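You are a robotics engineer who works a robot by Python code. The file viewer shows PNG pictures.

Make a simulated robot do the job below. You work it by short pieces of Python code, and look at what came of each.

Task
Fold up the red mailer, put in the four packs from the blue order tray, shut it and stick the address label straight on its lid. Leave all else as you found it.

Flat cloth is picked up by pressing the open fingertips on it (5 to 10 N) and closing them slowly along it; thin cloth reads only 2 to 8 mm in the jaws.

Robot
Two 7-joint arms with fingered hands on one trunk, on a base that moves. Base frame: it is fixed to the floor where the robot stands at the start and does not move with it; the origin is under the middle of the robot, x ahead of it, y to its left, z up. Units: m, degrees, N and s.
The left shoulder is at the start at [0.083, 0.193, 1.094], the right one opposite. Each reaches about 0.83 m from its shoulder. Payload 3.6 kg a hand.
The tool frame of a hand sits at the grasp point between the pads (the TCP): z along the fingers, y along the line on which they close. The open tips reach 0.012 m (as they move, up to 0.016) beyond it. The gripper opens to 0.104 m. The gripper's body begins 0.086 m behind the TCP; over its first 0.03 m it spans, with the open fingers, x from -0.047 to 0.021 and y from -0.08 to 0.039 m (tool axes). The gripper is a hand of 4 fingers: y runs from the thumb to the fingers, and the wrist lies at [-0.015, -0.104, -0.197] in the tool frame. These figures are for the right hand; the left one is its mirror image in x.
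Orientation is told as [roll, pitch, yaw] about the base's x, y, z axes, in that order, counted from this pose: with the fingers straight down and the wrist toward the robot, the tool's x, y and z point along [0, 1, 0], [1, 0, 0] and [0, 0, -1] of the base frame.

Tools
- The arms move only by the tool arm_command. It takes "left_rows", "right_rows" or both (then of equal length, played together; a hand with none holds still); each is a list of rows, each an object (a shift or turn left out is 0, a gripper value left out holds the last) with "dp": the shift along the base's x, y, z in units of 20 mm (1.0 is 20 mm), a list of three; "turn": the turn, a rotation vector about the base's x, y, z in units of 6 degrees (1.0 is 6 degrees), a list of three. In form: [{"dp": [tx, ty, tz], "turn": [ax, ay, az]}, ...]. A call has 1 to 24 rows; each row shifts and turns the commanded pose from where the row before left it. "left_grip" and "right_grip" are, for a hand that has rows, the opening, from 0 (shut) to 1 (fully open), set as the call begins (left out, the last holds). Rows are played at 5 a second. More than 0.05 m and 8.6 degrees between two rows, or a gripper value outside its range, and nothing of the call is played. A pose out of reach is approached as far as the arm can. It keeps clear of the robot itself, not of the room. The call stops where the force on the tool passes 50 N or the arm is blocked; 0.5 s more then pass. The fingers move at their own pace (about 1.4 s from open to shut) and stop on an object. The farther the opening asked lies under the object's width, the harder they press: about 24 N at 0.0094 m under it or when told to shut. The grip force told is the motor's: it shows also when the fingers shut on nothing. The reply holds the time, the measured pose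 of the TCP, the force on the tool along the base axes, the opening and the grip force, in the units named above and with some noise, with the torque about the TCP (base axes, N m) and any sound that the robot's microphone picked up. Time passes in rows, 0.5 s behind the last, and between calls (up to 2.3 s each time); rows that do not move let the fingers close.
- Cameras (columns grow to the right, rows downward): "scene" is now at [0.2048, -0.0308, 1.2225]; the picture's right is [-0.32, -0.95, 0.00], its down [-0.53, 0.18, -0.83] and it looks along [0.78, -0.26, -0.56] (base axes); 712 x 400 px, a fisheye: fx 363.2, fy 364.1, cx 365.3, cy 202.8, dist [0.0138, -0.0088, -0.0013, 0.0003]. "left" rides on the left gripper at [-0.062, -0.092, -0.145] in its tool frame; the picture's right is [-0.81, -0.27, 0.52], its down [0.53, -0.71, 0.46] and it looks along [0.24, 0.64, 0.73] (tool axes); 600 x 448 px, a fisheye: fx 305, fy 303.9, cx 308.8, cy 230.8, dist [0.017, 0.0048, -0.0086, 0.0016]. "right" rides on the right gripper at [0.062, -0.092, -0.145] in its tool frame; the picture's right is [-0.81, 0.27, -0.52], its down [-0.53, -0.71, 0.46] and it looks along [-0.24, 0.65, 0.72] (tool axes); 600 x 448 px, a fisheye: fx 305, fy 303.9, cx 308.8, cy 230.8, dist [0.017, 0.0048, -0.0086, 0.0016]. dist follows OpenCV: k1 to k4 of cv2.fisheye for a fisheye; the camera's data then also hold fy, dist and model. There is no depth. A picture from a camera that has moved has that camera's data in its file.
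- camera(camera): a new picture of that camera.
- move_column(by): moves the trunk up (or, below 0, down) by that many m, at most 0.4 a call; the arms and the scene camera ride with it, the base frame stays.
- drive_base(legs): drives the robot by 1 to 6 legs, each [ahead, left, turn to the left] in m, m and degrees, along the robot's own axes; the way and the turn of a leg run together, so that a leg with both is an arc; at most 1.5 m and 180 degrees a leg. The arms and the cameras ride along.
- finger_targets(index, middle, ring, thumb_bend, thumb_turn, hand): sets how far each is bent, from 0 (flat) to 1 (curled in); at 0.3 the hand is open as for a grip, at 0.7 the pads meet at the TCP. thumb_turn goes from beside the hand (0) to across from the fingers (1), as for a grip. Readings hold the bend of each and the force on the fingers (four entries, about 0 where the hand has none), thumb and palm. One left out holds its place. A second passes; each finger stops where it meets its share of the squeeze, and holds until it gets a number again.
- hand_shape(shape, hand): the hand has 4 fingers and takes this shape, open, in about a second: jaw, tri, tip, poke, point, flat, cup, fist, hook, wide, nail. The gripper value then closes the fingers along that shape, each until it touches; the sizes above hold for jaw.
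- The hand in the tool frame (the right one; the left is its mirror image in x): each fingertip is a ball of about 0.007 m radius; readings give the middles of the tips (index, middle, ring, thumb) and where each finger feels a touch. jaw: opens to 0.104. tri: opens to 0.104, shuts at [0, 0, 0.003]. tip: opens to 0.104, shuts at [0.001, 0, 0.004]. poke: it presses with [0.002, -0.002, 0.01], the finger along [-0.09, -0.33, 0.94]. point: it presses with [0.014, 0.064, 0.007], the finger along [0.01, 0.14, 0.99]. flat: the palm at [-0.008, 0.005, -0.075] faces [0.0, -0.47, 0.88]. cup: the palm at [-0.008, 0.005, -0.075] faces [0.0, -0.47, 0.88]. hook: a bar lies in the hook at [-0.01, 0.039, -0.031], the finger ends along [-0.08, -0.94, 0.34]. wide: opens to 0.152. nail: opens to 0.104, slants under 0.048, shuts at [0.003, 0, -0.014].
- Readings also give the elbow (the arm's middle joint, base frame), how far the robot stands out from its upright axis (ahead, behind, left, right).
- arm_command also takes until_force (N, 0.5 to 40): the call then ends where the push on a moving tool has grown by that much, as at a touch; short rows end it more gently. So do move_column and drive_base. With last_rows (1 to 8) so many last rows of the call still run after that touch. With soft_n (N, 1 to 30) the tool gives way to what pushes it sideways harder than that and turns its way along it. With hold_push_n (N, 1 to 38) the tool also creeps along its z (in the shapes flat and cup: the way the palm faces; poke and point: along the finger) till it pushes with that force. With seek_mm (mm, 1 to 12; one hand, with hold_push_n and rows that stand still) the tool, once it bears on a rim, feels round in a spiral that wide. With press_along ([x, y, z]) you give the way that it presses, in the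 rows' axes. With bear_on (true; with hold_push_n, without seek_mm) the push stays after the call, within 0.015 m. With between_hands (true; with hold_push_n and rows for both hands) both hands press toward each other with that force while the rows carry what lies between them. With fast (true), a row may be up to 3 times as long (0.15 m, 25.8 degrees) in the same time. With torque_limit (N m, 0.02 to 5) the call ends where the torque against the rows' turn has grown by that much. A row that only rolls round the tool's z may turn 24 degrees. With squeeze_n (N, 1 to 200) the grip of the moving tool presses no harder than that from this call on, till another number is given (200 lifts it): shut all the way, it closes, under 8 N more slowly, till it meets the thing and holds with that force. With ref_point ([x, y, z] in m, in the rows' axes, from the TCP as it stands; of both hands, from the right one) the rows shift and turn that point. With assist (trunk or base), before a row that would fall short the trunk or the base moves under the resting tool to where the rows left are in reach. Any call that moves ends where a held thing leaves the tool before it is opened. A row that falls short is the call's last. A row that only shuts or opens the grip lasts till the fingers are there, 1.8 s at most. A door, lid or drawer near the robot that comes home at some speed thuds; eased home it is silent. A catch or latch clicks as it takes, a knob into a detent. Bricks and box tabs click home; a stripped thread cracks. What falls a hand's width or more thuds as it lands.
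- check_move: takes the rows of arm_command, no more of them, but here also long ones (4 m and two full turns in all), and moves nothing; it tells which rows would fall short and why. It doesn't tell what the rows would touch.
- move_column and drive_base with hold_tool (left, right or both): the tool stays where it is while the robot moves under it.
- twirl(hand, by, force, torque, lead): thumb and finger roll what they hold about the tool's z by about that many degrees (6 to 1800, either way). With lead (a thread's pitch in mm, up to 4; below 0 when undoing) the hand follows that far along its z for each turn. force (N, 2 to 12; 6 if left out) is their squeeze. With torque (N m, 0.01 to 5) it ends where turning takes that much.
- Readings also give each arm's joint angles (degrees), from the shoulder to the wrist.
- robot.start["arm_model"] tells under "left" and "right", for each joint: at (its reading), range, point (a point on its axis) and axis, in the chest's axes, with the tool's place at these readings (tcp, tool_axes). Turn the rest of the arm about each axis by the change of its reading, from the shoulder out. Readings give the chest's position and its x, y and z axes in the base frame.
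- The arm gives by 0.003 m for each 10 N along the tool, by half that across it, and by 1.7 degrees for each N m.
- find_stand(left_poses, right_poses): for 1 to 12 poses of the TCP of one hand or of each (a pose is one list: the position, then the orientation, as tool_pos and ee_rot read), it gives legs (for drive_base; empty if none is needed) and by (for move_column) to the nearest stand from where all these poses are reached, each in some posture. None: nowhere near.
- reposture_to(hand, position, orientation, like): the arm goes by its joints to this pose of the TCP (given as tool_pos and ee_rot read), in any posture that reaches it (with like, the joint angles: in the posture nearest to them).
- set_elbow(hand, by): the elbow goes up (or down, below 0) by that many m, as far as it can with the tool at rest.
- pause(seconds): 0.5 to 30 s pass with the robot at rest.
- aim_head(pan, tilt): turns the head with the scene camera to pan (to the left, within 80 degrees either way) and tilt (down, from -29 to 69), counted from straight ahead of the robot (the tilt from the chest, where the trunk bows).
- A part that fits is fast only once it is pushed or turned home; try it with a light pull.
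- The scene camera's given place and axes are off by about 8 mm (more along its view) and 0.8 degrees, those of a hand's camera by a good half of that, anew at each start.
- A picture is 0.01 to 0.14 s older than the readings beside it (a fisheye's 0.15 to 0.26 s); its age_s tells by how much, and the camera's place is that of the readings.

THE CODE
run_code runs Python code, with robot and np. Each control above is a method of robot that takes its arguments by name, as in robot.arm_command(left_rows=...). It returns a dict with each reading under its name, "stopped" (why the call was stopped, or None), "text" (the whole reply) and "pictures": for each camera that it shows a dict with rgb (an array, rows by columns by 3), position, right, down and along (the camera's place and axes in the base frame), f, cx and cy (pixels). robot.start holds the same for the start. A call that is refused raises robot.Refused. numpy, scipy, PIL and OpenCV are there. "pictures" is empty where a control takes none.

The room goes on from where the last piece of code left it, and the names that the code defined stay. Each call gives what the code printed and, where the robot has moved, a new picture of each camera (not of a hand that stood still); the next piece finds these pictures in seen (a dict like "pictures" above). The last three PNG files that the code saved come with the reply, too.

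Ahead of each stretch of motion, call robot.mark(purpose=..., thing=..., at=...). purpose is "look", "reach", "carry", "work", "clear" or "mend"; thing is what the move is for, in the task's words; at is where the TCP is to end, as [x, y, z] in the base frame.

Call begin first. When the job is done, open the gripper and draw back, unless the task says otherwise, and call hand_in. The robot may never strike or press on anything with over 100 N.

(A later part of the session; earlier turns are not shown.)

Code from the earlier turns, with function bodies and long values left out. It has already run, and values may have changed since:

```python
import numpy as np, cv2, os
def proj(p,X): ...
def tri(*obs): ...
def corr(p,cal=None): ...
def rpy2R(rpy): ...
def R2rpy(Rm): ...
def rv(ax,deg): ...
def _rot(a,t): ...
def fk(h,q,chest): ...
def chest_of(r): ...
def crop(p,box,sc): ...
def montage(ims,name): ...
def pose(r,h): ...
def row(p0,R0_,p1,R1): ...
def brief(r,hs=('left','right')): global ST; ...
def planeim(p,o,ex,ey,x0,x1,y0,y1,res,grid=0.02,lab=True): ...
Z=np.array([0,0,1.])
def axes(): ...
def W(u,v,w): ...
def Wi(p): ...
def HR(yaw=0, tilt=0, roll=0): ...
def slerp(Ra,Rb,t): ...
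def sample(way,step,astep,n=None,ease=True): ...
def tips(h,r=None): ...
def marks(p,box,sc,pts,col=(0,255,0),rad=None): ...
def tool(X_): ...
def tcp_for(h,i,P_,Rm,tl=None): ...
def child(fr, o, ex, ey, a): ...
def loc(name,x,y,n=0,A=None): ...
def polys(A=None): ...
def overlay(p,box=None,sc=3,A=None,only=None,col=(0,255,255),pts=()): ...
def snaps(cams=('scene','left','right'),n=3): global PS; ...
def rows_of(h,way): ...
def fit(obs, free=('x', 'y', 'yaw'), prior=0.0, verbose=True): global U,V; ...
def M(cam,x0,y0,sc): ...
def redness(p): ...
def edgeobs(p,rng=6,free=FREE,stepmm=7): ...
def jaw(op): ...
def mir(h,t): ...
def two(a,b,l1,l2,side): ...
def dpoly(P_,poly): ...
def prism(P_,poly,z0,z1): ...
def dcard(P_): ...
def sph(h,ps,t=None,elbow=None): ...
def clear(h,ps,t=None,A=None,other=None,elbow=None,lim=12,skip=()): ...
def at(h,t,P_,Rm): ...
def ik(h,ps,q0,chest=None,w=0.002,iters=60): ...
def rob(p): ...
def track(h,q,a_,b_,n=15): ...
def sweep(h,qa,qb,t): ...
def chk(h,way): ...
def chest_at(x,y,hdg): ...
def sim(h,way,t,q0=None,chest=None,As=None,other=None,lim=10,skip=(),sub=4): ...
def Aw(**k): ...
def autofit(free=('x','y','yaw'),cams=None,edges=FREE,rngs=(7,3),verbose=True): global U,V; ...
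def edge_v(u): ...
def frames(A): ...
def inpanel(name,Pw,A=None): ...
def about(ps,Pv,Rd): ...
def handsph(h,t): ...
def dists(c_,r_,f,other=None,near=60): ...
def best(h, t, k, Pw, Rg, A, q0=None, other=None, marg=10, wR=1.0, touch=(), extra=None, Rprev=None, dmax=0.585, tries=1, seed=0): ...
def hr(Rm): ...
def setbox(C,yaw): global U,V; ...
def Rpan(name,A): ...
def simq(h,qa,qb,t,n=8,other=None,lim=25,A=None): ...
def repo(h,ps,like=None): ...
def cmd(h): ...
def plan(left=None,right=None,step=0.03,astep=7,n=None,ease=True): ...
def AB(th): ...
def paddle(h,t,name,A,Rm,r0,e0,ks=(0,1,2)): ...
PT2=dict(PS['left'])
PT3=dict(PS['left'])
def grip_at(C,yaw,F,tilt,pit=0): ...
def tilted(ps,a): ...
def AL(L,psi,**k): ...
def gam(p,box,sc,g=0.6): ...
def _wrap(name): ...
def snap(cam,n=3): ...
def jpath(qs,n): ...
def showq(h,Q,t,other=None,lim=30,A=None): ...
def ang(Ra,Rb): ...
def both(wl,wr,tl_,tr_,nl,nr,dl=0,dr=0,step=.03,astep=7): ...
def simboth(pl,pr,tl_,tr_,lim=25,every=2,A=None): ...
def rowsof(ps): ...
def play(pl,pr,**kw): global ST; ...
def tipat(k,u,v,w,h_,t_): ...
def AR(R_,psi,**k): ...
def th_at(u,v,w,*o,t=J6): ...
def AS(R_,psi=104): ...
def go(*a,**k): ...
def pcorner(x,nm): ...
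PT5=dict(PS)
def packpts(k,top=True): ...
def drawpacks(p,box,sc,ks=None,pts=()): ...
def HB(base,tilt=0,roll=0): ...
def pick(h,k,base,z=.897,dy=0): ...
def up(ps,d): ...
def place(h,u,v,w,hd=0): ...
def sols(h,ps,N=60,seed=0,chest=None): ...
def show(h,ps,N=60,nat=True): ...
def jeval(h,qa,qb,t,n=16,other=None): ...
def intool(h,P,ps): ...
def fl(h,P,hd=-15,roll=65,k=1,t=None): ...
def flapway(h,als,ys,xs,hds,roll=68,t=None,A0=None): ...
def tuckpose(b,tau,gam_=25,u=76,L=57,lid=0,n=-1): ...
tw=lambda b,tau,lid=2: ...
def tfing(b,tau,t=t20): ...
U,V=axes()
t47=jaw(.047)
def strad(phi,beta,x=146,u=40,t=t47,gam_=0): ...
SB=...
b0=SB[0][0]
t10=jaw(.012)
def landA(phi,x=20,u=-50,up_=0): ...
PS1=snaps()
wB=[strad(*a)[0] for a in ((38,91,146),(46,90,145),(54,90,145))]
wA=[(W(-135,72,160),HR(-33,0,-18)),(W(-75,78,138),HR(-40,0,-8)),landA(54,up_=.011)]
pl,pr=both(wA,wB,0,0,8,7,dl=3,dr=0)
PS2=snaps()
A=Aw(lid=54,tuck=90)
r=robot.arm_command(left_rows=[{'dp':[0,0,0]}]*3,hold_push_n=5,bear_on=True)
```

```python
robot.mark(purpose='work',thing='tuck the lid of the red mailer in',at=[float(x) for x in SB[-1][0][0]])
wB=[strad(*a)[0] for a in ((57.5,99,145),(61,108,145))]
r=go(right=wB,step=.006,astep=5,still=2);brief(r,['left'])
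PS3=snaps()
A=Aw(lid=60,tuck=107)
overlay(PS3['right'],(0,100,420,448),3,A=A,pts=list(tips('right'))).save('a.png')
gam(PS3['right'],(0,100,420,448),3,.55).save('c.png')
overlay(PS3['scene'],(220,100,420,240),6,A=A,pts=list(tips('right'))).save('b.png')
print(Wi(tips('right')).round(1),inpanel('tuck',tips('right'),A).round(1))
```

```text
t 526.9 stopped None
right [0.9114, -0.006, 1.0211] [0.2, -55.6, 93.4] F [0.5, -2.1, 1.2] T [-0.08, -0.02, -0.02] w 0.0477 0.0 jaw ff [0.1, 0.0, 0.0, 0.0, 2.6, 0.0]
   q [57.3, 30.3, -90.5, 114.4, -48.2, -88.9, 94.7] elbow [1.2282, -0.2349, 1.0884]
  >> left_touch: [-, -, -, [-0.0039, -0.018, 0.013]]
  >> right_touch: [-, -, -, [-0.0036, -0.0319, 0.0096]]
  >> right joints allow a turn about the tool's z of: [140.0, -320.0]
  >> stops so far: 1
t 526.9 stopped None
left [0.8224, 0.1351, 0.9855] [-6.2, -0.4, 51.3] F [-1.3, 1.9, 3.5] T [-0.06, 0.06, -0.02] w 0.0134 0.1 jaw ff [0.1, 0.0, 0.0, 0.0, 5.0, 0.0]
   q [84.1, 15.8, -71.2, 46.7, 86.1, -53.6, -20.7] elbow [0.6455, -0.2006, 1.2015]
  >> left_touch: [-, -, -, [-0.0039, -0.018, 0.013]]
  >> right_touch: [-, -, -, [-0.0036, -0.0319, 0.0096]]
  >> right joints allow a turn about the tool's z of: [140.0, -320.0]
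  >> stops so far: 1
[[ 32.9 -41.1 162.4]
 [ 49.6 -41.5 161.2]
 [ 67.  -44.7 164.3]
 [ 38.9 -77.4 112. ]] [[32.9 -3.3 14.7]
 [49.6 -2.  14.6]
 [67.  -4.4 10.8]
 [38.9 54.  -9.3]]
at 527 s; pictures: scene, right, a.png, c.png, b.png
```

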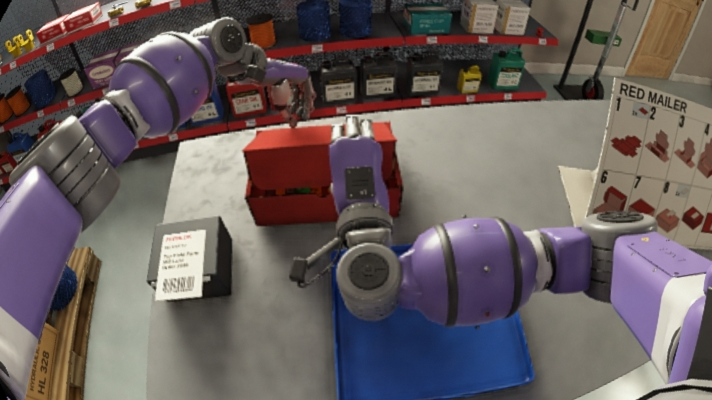

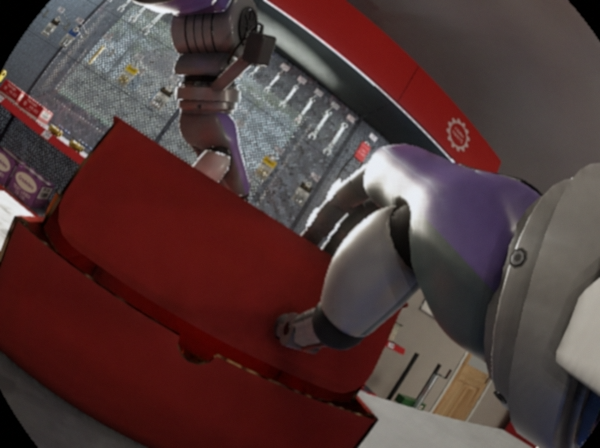

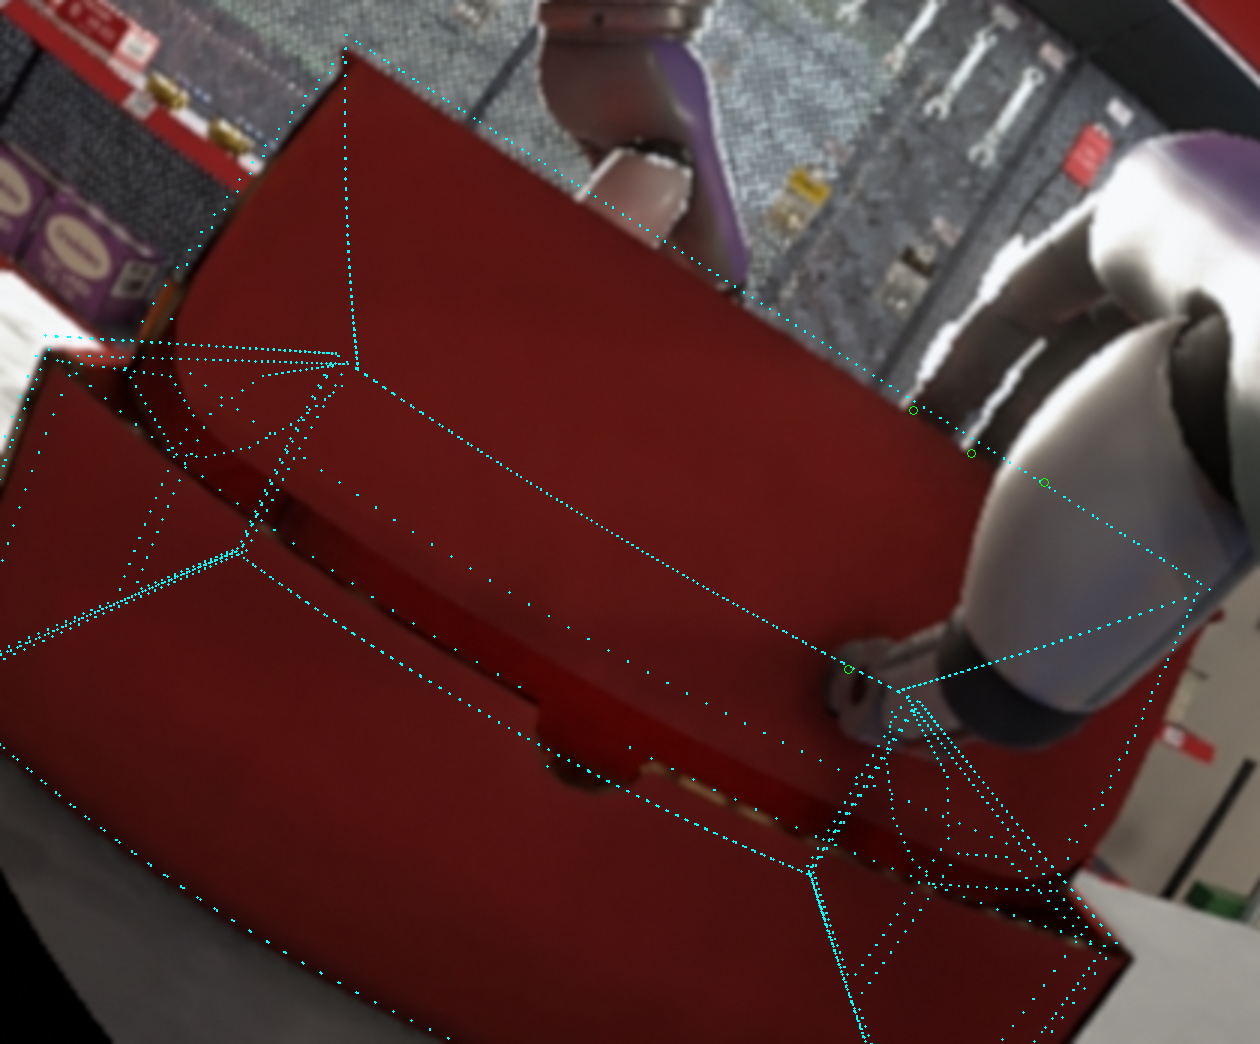

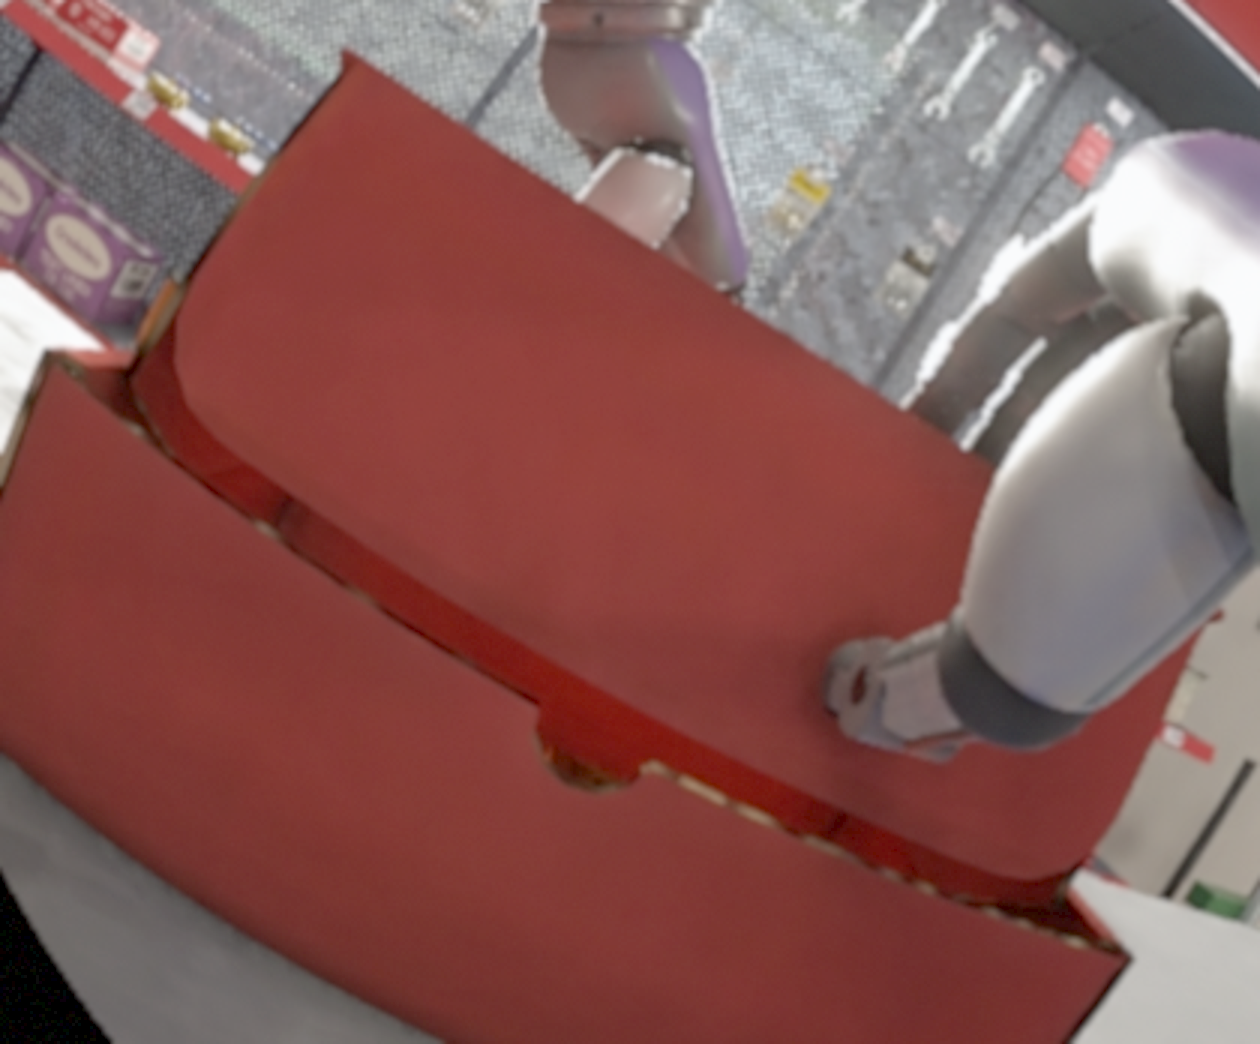

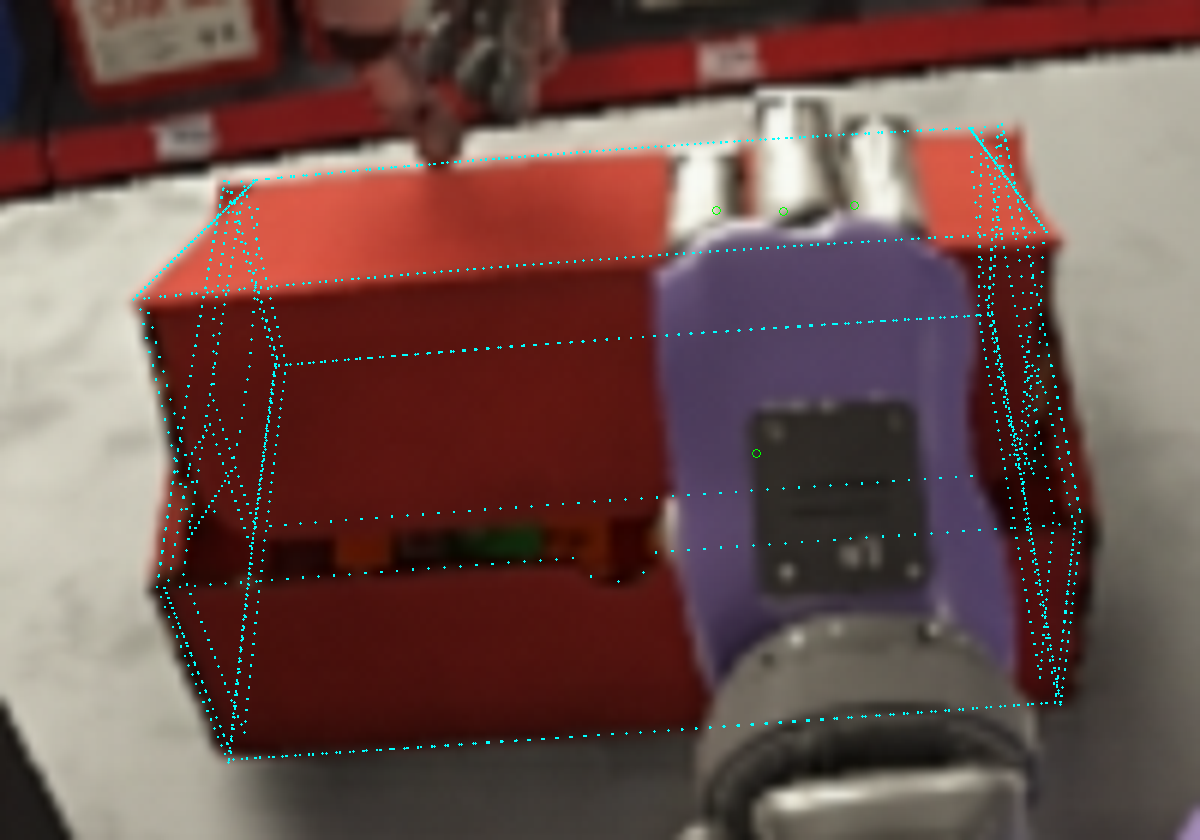

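```python
wB=[strad(*a)[0] for a in ((64.5,107.5,145),(68,106,145))]
for w_ in wB:print(Wi(w_[0]+t47@w_[1].T).round(1)[[1,3]].tolist())
r=go(right=wB,step=.004,astep=4,until_force=4,still=2);brief(r,['left'])
PS4=snaps()
A=Aw(lid=67.5,tuck=106)
gam(PS4['right'],(0,100,420,448),3,.55).save('c.png')
overlay(PS4['scene'],(220,100,420,240),6,A=A,pts=list(tips('right'))).save('b.png')
print(Wi(tips('right')).round(1),inpanel('tuck',tips('right'),A).round(1))
```

```text
[[51.0, -45.4, 153.8], [40.0, -79.0, 101.7]]
[[51.0, -49.5, 145.9], [40.0, -81.1, 92.5]]
t 528.9 stopped None
right [0.9134, -0.0114, 1.0026] [-0.1, -61.6, 93.3] F [-0.8, -2.6, 1.4] T [-0.06, 0.02, 0.0] w 0.0468 0.2 jaw ff [0.0, 0.0, 0.0, 0.0, 2.4, 0.1]
   q [54.4, 29.1, -93.2, 108.7, -57.8, -89.6, 100.0] elbow [1.2224, -0.2476, 1.0757]
  >> left_touch: [-, -, -, [-0.0042, -0.0178, 0.0119]]
  >> right_touch: [-, -, -, [-0.0007, -0.0301, 0.0106]]
  >> right joints allow a turn about the tool's z of: [140.0, -300.0]
  >> stops so far: 1
t 528.9 stopped None
left [0.8229, 0.1331, 0.9811] [-6.2, -0.4, 51.3] F [-0.1, 0.8, 4.1] T [-0.05, 0.04, -0.02] w 0.0142 0.0 jaw ff [0.1, 0.0, 0.0, 0.0, 4.3, 0.0]
   q [83.9, 15.8, -71.2, 46.9, 86.0, -53.4, -20.5] elbow [0.6419, -0.1977, 1.2029]
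  >> left_touch: [-, -, -, [-0.0042, -0.0178, 0.0119]]
  >> right_touch: [-, -, -, [-0.0007, -0.0301, 0.0106]]
  >> right joints allow a turn about the tool's z of: [140.0, -300.0]
  >> stops so far: 1
[[ 34.6 -49.2 145.9]
 [ 51.3 -49.6 144.7]
 [ 68.7 -53.2 147.5]
 [ 39.1 -79.1  92.2]] [[34.6 -3.9 15.9]
 [51.3 -2.6 15.6]
 [68.7 -5.  11.7]
 [39.1 52.9 -7.7]]
at 529 s; pictures: scene, right, c.png, b.png
```

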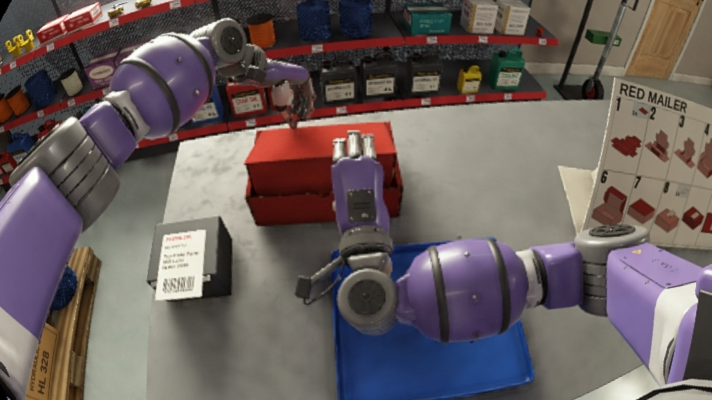

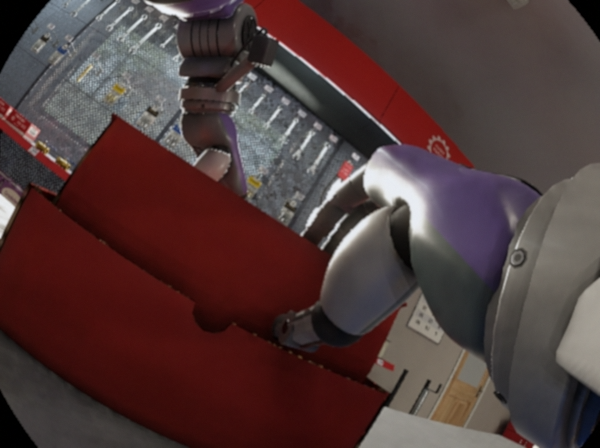

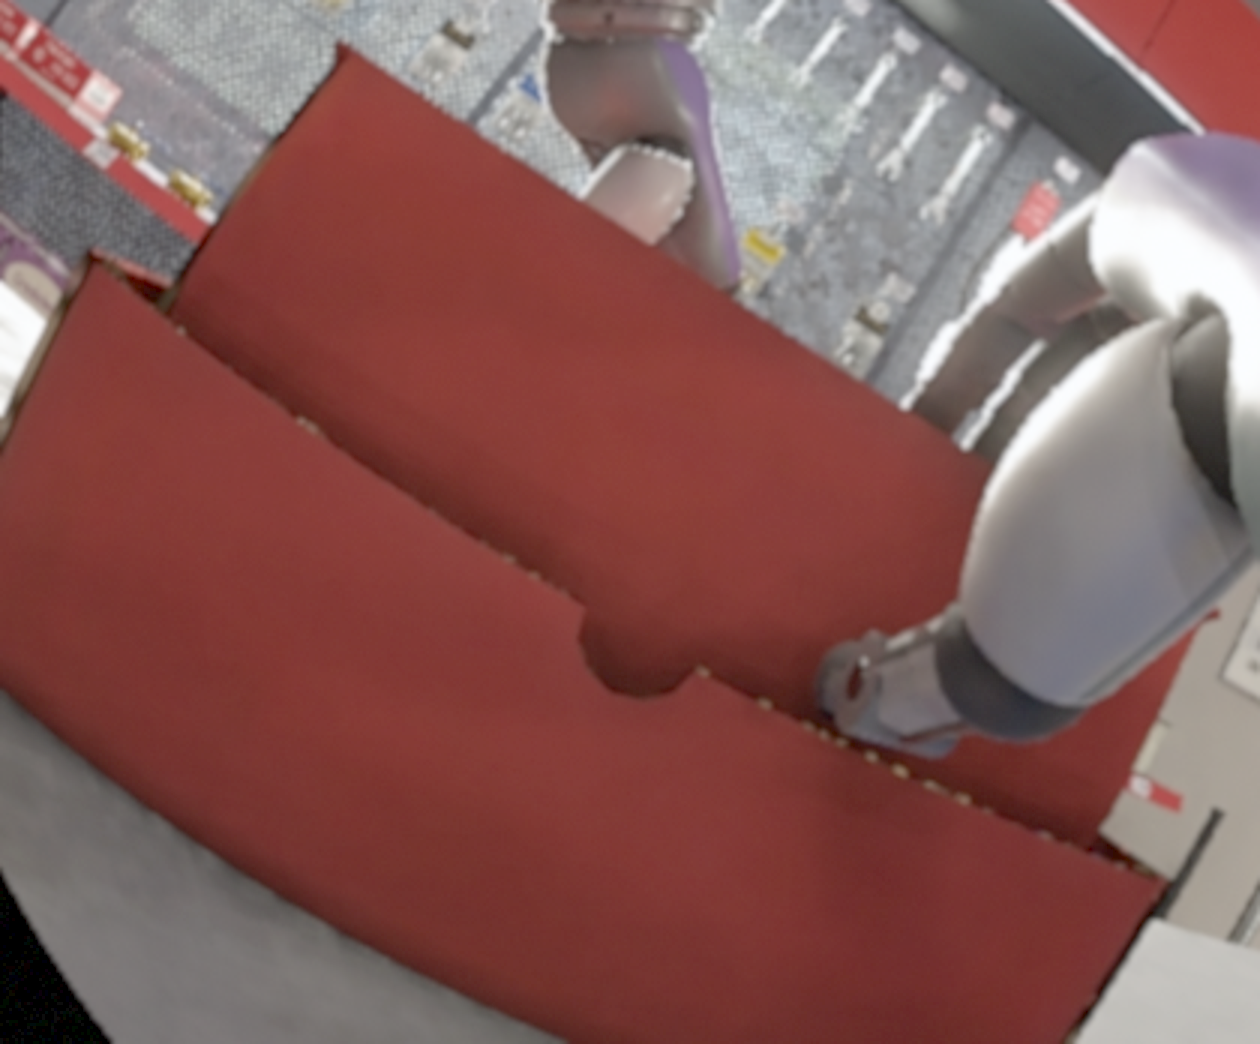

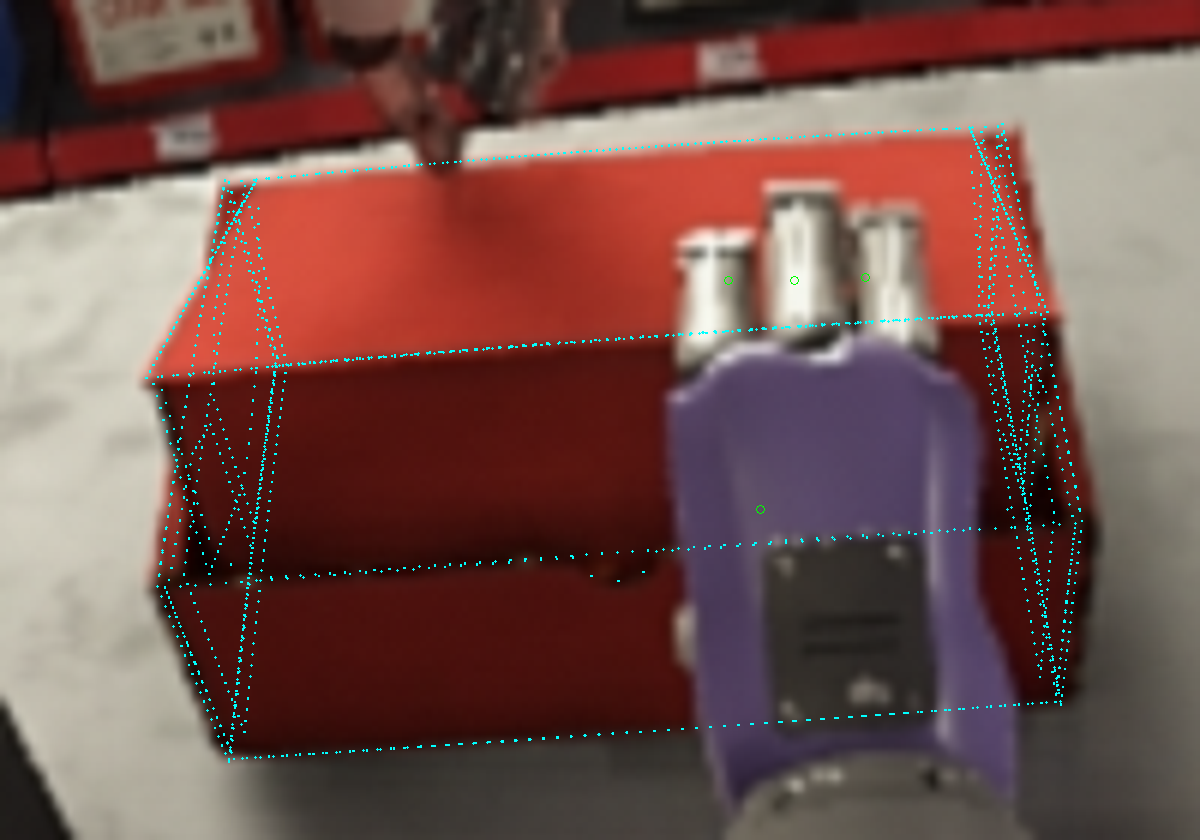

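```python
def lidf(phi,tau,x=146,u=51):
    A=Aw(lid=phi);return at('right',t47[1],W(*loc('lid',u,x,-9.2,A)),HR(0,tau))
wB=[lidf(69,54),lidf(70.5,45),lidf(76,36),lidf(82,33),lidf(87,32)]
for w_ in wB:print(Wi(w_[0]+t47@w_[1].T).round(1)[[1,3]].tolist(),clear('right',w_,t47,A=Aw(lid=0),lim=8,skip=('lid','tuck','dR','dL')))
r=go(right=wB,step=.009,astep=6,until_force=8)
if not r['stopped']:
    r=go(right=[lidf(96,32)],step=.003,until_force=6,ease=False)
brief(r,['left'])
PS5=snaps()
print(Wi(tips('right')).round(1))
A=Aw(lid=90,tuck=89)
gam(PS5['right'],(0,100,420,448),3,.7).save('c.png')
overlay(PS5['scene'],(220,100,420,240),6,A=A,only=['lid','F','L','R']).save('b.png')
```

```text
[[51.0, -51.5, 143.9], [40.0, -89.6, 94.9]] {'t3-F': 7}
[[51.0, -53.1, 140.4], [40.0, -98.3, 98.0]] {}
[[51.0, -57.9, 127.2], [40.0, -109.3, 92.4]] {}
[[51.0, -61.8, 112.4], [40.0, -114.9, 80.3]] {}
[[51.0, -63.8, 99.8], [40.0, -117.5, 68.7]] {}
t 531.9 stopped None
right [0.9152, -0.0351, 0.969] [0.2, -32.2, 93.3] F [0.4, 0.2, 0.5] T [0.02, -0.02, 0.01] w 0.0464 0.1 jaw ff [0.0, 1.1, 0.0, 0.0, 0.1, 0.1]
   q [55.8, 31.0, -84.2, 120.2, -23.1, -89.6, 86.9] elbow [1.2315, -0.2398, 1.0883]
  >> left_touch: [-, -, -, [-0.0039, -0.0181, 0.0118]]
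  >> right_touch: [-, [-0.0123, 0.0289, 0.0119], -, -]
  >> right joints allow a turn about the tool's z of: [90.0, -110.0]
  >> stops so far: 1
t 534.1 stopped stopped in row 8 (right hand): the force on the tool changed by as much as was asked; the commanded pose now lies on the row's line, as far along as the tool got
right [0.9145, -0.0379, 0.9541] [-0.1, -32.4, 93.1] F [0.1, -1.2, 4.3] T [0.12, -0.02, -0.04] w 0.0462 0.1 jaw ff [0.1, 4.5, 0.1, 0.0, 0.1, 0.1]
   q [55.2, 30.5, -85.9, 117.9, -24.9, -88.9, 88.9] elbow [1.2288, -0.2399, 1.0863]
  >> left_touch: [-, -, -, [0.0055, -0.0158, 0.0114]]
  >> right_touch: [-, [-0.0109, 0.0298, 0.0125], -, -]
  >> right joints allow a turn about the tool's z of: [90.0, -110.0]
  >> stops so far: 1
  >> stopped in row 8 (right hand): the force on the tool changed by as much as was asked; the commanded pose now lies on the row's line, as far along as the tool got
t 534.1 stopped stopped in row 8 (right hand): the force on the tool changed by as much as was asked; the commanded pose now lies on the row's line, as far along as the tool got
left [0.8238, 0.1321, 0.9759] [-6.1, -0.1, 51.3] F [-0.7, 0.6, 4.5] T [-0.02, 0.07, -0.02] w 0.014 0.1 jaw ff [0.0, 0.0, 0.1, 0.0, 3.9, 0.1]
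   q [83.4, 15.6, -71.1, 46.6, 85.7, -53.0, -20.8] elbow [0.6426, -0.2016, 1.1948]
  >> left_touch: [-, -, -, [0.0055, -0.0158, 0.0114]]
  >> right_touch: [-, [-0.0109, 0.0298, 0.0125], -, -]
  >> right joints allow a turn about the tool's z of: [90.0, -110.0]
  >> stops so far: 1
  >> stopped in row 8 (right hand): the force on the tool changed by as much as was asked; the commanded pose now lies on the row's line, as far along as the tool got
[[  34.5  -66.8   84.3]
 [  50.5  -65.7   84.2]
 [  68.4  -68.3   88.7]
 [  39.9 -118.1   53.2]]
at 534 s; pictures: scene, right, left, c.png, b.png
```

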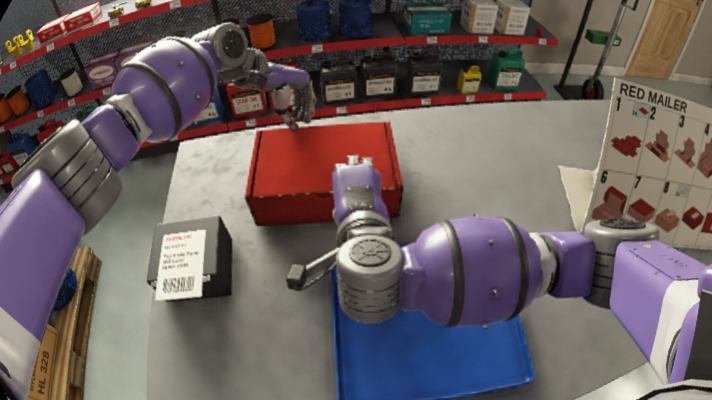

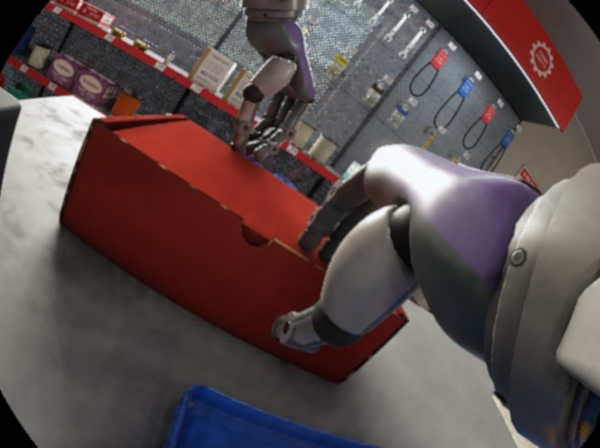

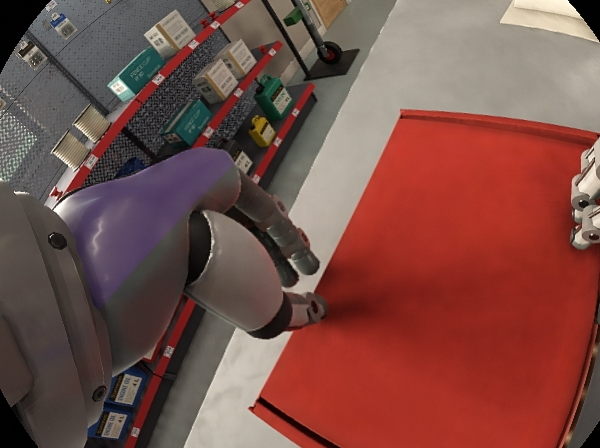

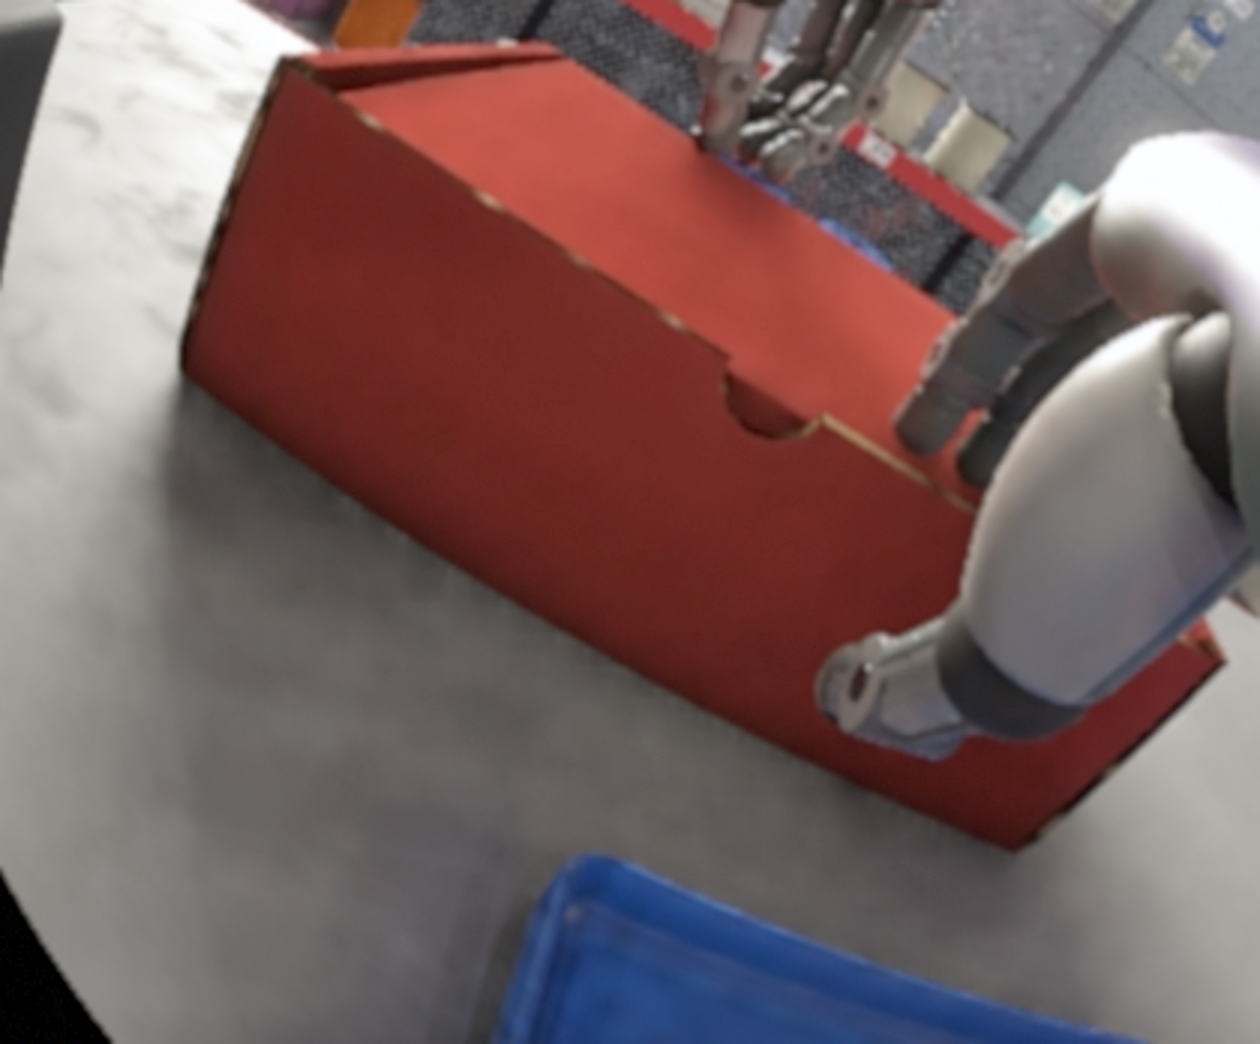

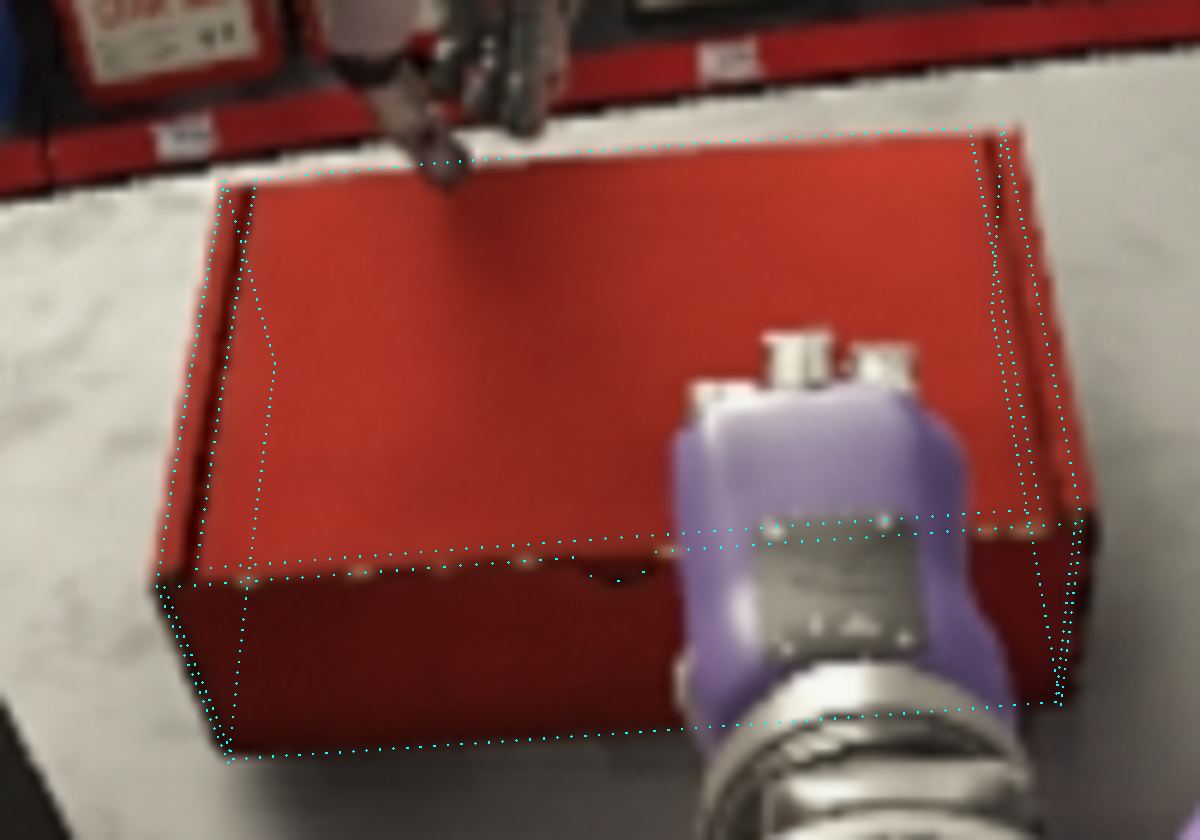

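```python
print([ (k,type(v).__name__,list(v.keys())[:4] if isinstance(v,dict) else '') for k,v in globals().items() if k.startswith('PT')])
gam(PS5['scene'],(135,205,245,315),9,.8).save('a.png')
def pics():
    out=[]
    for k,v in list(globals().items()):
        if isinstance(v,dict) and 'rgb' in v and 'position' in v:out.append((k,v))
        elif isinstance(v,dict):
            for kk,vv in v.items():
                if isinstance(vv,dict) and 'rgb' in vv and 'position' in vv and k not in('seen','PS','ST','r'):out.append((k+'.'+str(kk),vv))
    return out
X=np.array([.665,-.19,.955]);Lst=[]
for k,p in pics():
    try:
        uv=proj(p,X);H_,W_=p['rgb'].shape[:2];d=X-np.array(p['position'])
        if 20<uv[0]<W_-20 and 20<uv[1]<H_-20 and d@np.array(p['along'])>0:Lst.append((round(float(np.linalg.norm(d)),3),k,uv.round(),np.round(p['position'],2)))
    except Exception as e:pass
Lst.sort(key=lambda x:x[0])
for l in Lst[:25]:print(l)
```

```text
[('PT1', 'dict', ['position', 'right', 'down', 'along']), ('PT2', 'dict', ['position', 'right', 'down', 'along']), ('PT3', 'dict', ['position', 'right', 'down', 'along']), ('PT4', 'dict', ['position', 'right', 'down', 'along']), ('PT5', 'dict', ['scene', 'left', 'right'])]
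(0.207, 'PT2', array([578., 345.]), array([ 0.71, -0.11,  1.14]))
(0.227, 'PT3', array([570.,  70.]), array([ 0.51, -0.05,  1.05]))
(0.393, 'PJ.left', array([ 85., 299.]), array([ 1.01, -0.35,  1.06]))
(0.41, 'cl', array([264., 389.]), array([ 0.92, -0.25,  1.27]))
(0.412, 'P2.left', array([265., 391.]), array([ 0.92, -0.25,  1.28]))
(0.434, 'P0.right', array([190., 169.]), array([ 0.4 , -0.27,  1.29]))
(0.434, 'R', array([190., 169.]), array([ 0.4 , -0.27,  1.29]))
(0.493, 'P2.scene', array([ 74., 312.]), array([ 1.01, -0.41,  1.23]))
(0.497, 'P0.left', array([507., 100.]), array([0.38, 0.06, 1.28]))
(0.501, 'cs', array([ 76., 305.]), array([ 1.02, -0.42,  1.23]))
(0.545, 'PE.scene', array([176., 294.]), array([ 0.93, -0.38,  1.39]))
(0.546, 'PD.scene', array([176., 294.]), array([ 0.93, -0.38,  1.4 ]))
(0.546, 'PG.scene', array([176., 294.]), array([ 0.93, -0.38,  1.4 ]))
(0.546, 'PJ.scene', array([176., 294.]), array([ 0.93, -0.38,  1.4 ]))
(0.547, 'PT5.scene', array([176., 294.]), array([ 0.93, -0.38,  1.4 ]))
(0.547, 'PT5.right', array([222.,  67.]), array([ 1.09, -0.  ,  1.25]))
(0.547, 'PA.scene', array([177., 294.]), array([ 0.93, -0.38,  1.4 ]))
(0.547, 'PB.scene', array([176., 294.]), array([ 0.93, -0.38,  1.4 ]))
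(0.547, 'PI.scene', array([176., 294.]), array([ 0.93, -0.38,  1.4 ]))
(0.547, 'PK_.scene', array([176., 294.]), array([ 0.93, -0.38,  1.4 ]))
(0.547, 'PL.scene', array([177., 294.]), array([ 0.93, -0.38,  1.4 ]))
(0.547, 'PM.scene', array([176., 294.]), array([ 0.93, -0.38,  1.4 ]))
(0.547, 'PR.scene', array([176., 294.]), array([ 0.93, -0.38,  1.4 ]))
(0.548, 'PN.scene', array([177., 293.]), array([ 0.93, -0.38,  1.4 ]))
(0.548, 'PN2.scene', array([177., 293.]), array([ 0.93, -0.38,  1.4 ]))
at 534 s; pictures: a.png
```

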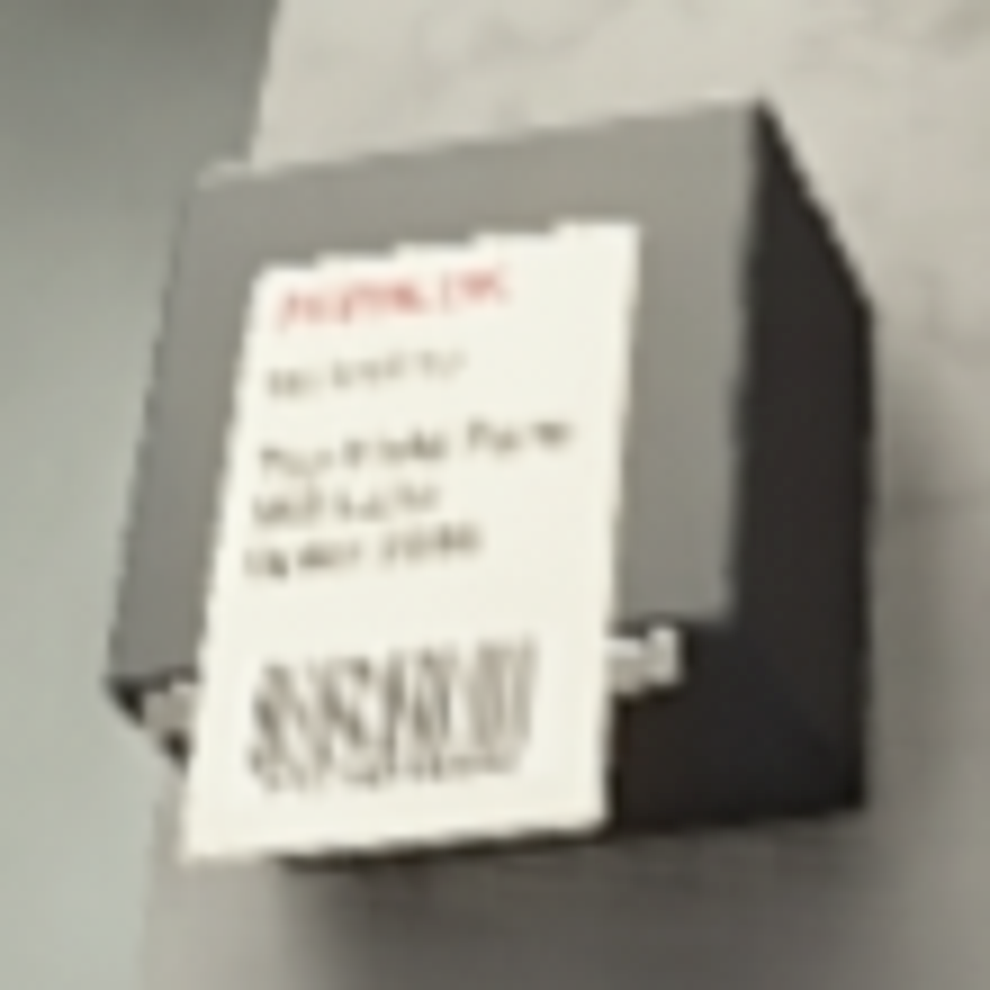

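```python
gam(PT2,(400,230,600,448),5,.8).save('a.png')
gam(PT3,(420,0,600,220),5,.8).save('b.png')
gam(PT5['right'],(180,35,310,160),8,.7).save('c.png')
# find the closest picture of the card
Xc=np.array([1.55,-.04,1.0]);Lst=[]
for k,p in pics():
    try:
        uv=proj(p,Xc);H_,W_=p['rgb'].shape[:2];d=Xc-np.array(p['position'])
        if 60<uv[0]<W_-60 and 40<uv[1]<H_-40 and d@np.array(p['along'])>0:Lst.append((round(float(np.linalg.norm(d)),3),k,uv.round(),np.round(p['position'],2)))
    except Exception as e:pass
Lst.sort(key=lambda x:x[0])
for l in Lst[:12]:print(l)
import os;print([f for f in os.listdir('.') if f.endswith('.png')][:80])
```

```text
(0.444, 'P2.right', array([417., 401.]), array([ 1.24, -0.19,  1.28]))
(0.447, 'cr', array([413., 399.]), array([ 1.24, -0.19,  1.29]))
(0.659, 'pc', array([448., 205.]), array([ 1.07, -0.42,  1.24]))
(1.364, 'P0.scene', array([248.,  52.]), array([ 0.2 , -0.03,  1.22]))
(1.364, 'S', array([248.,  52.]), array([ 0.2 , -0.03,  1.22]))
['r.png', 'a.png', 'c.png', 's.png', 'l.png', 'b.png']
at 534 s; pictures: a.png, b.png, c.png
```

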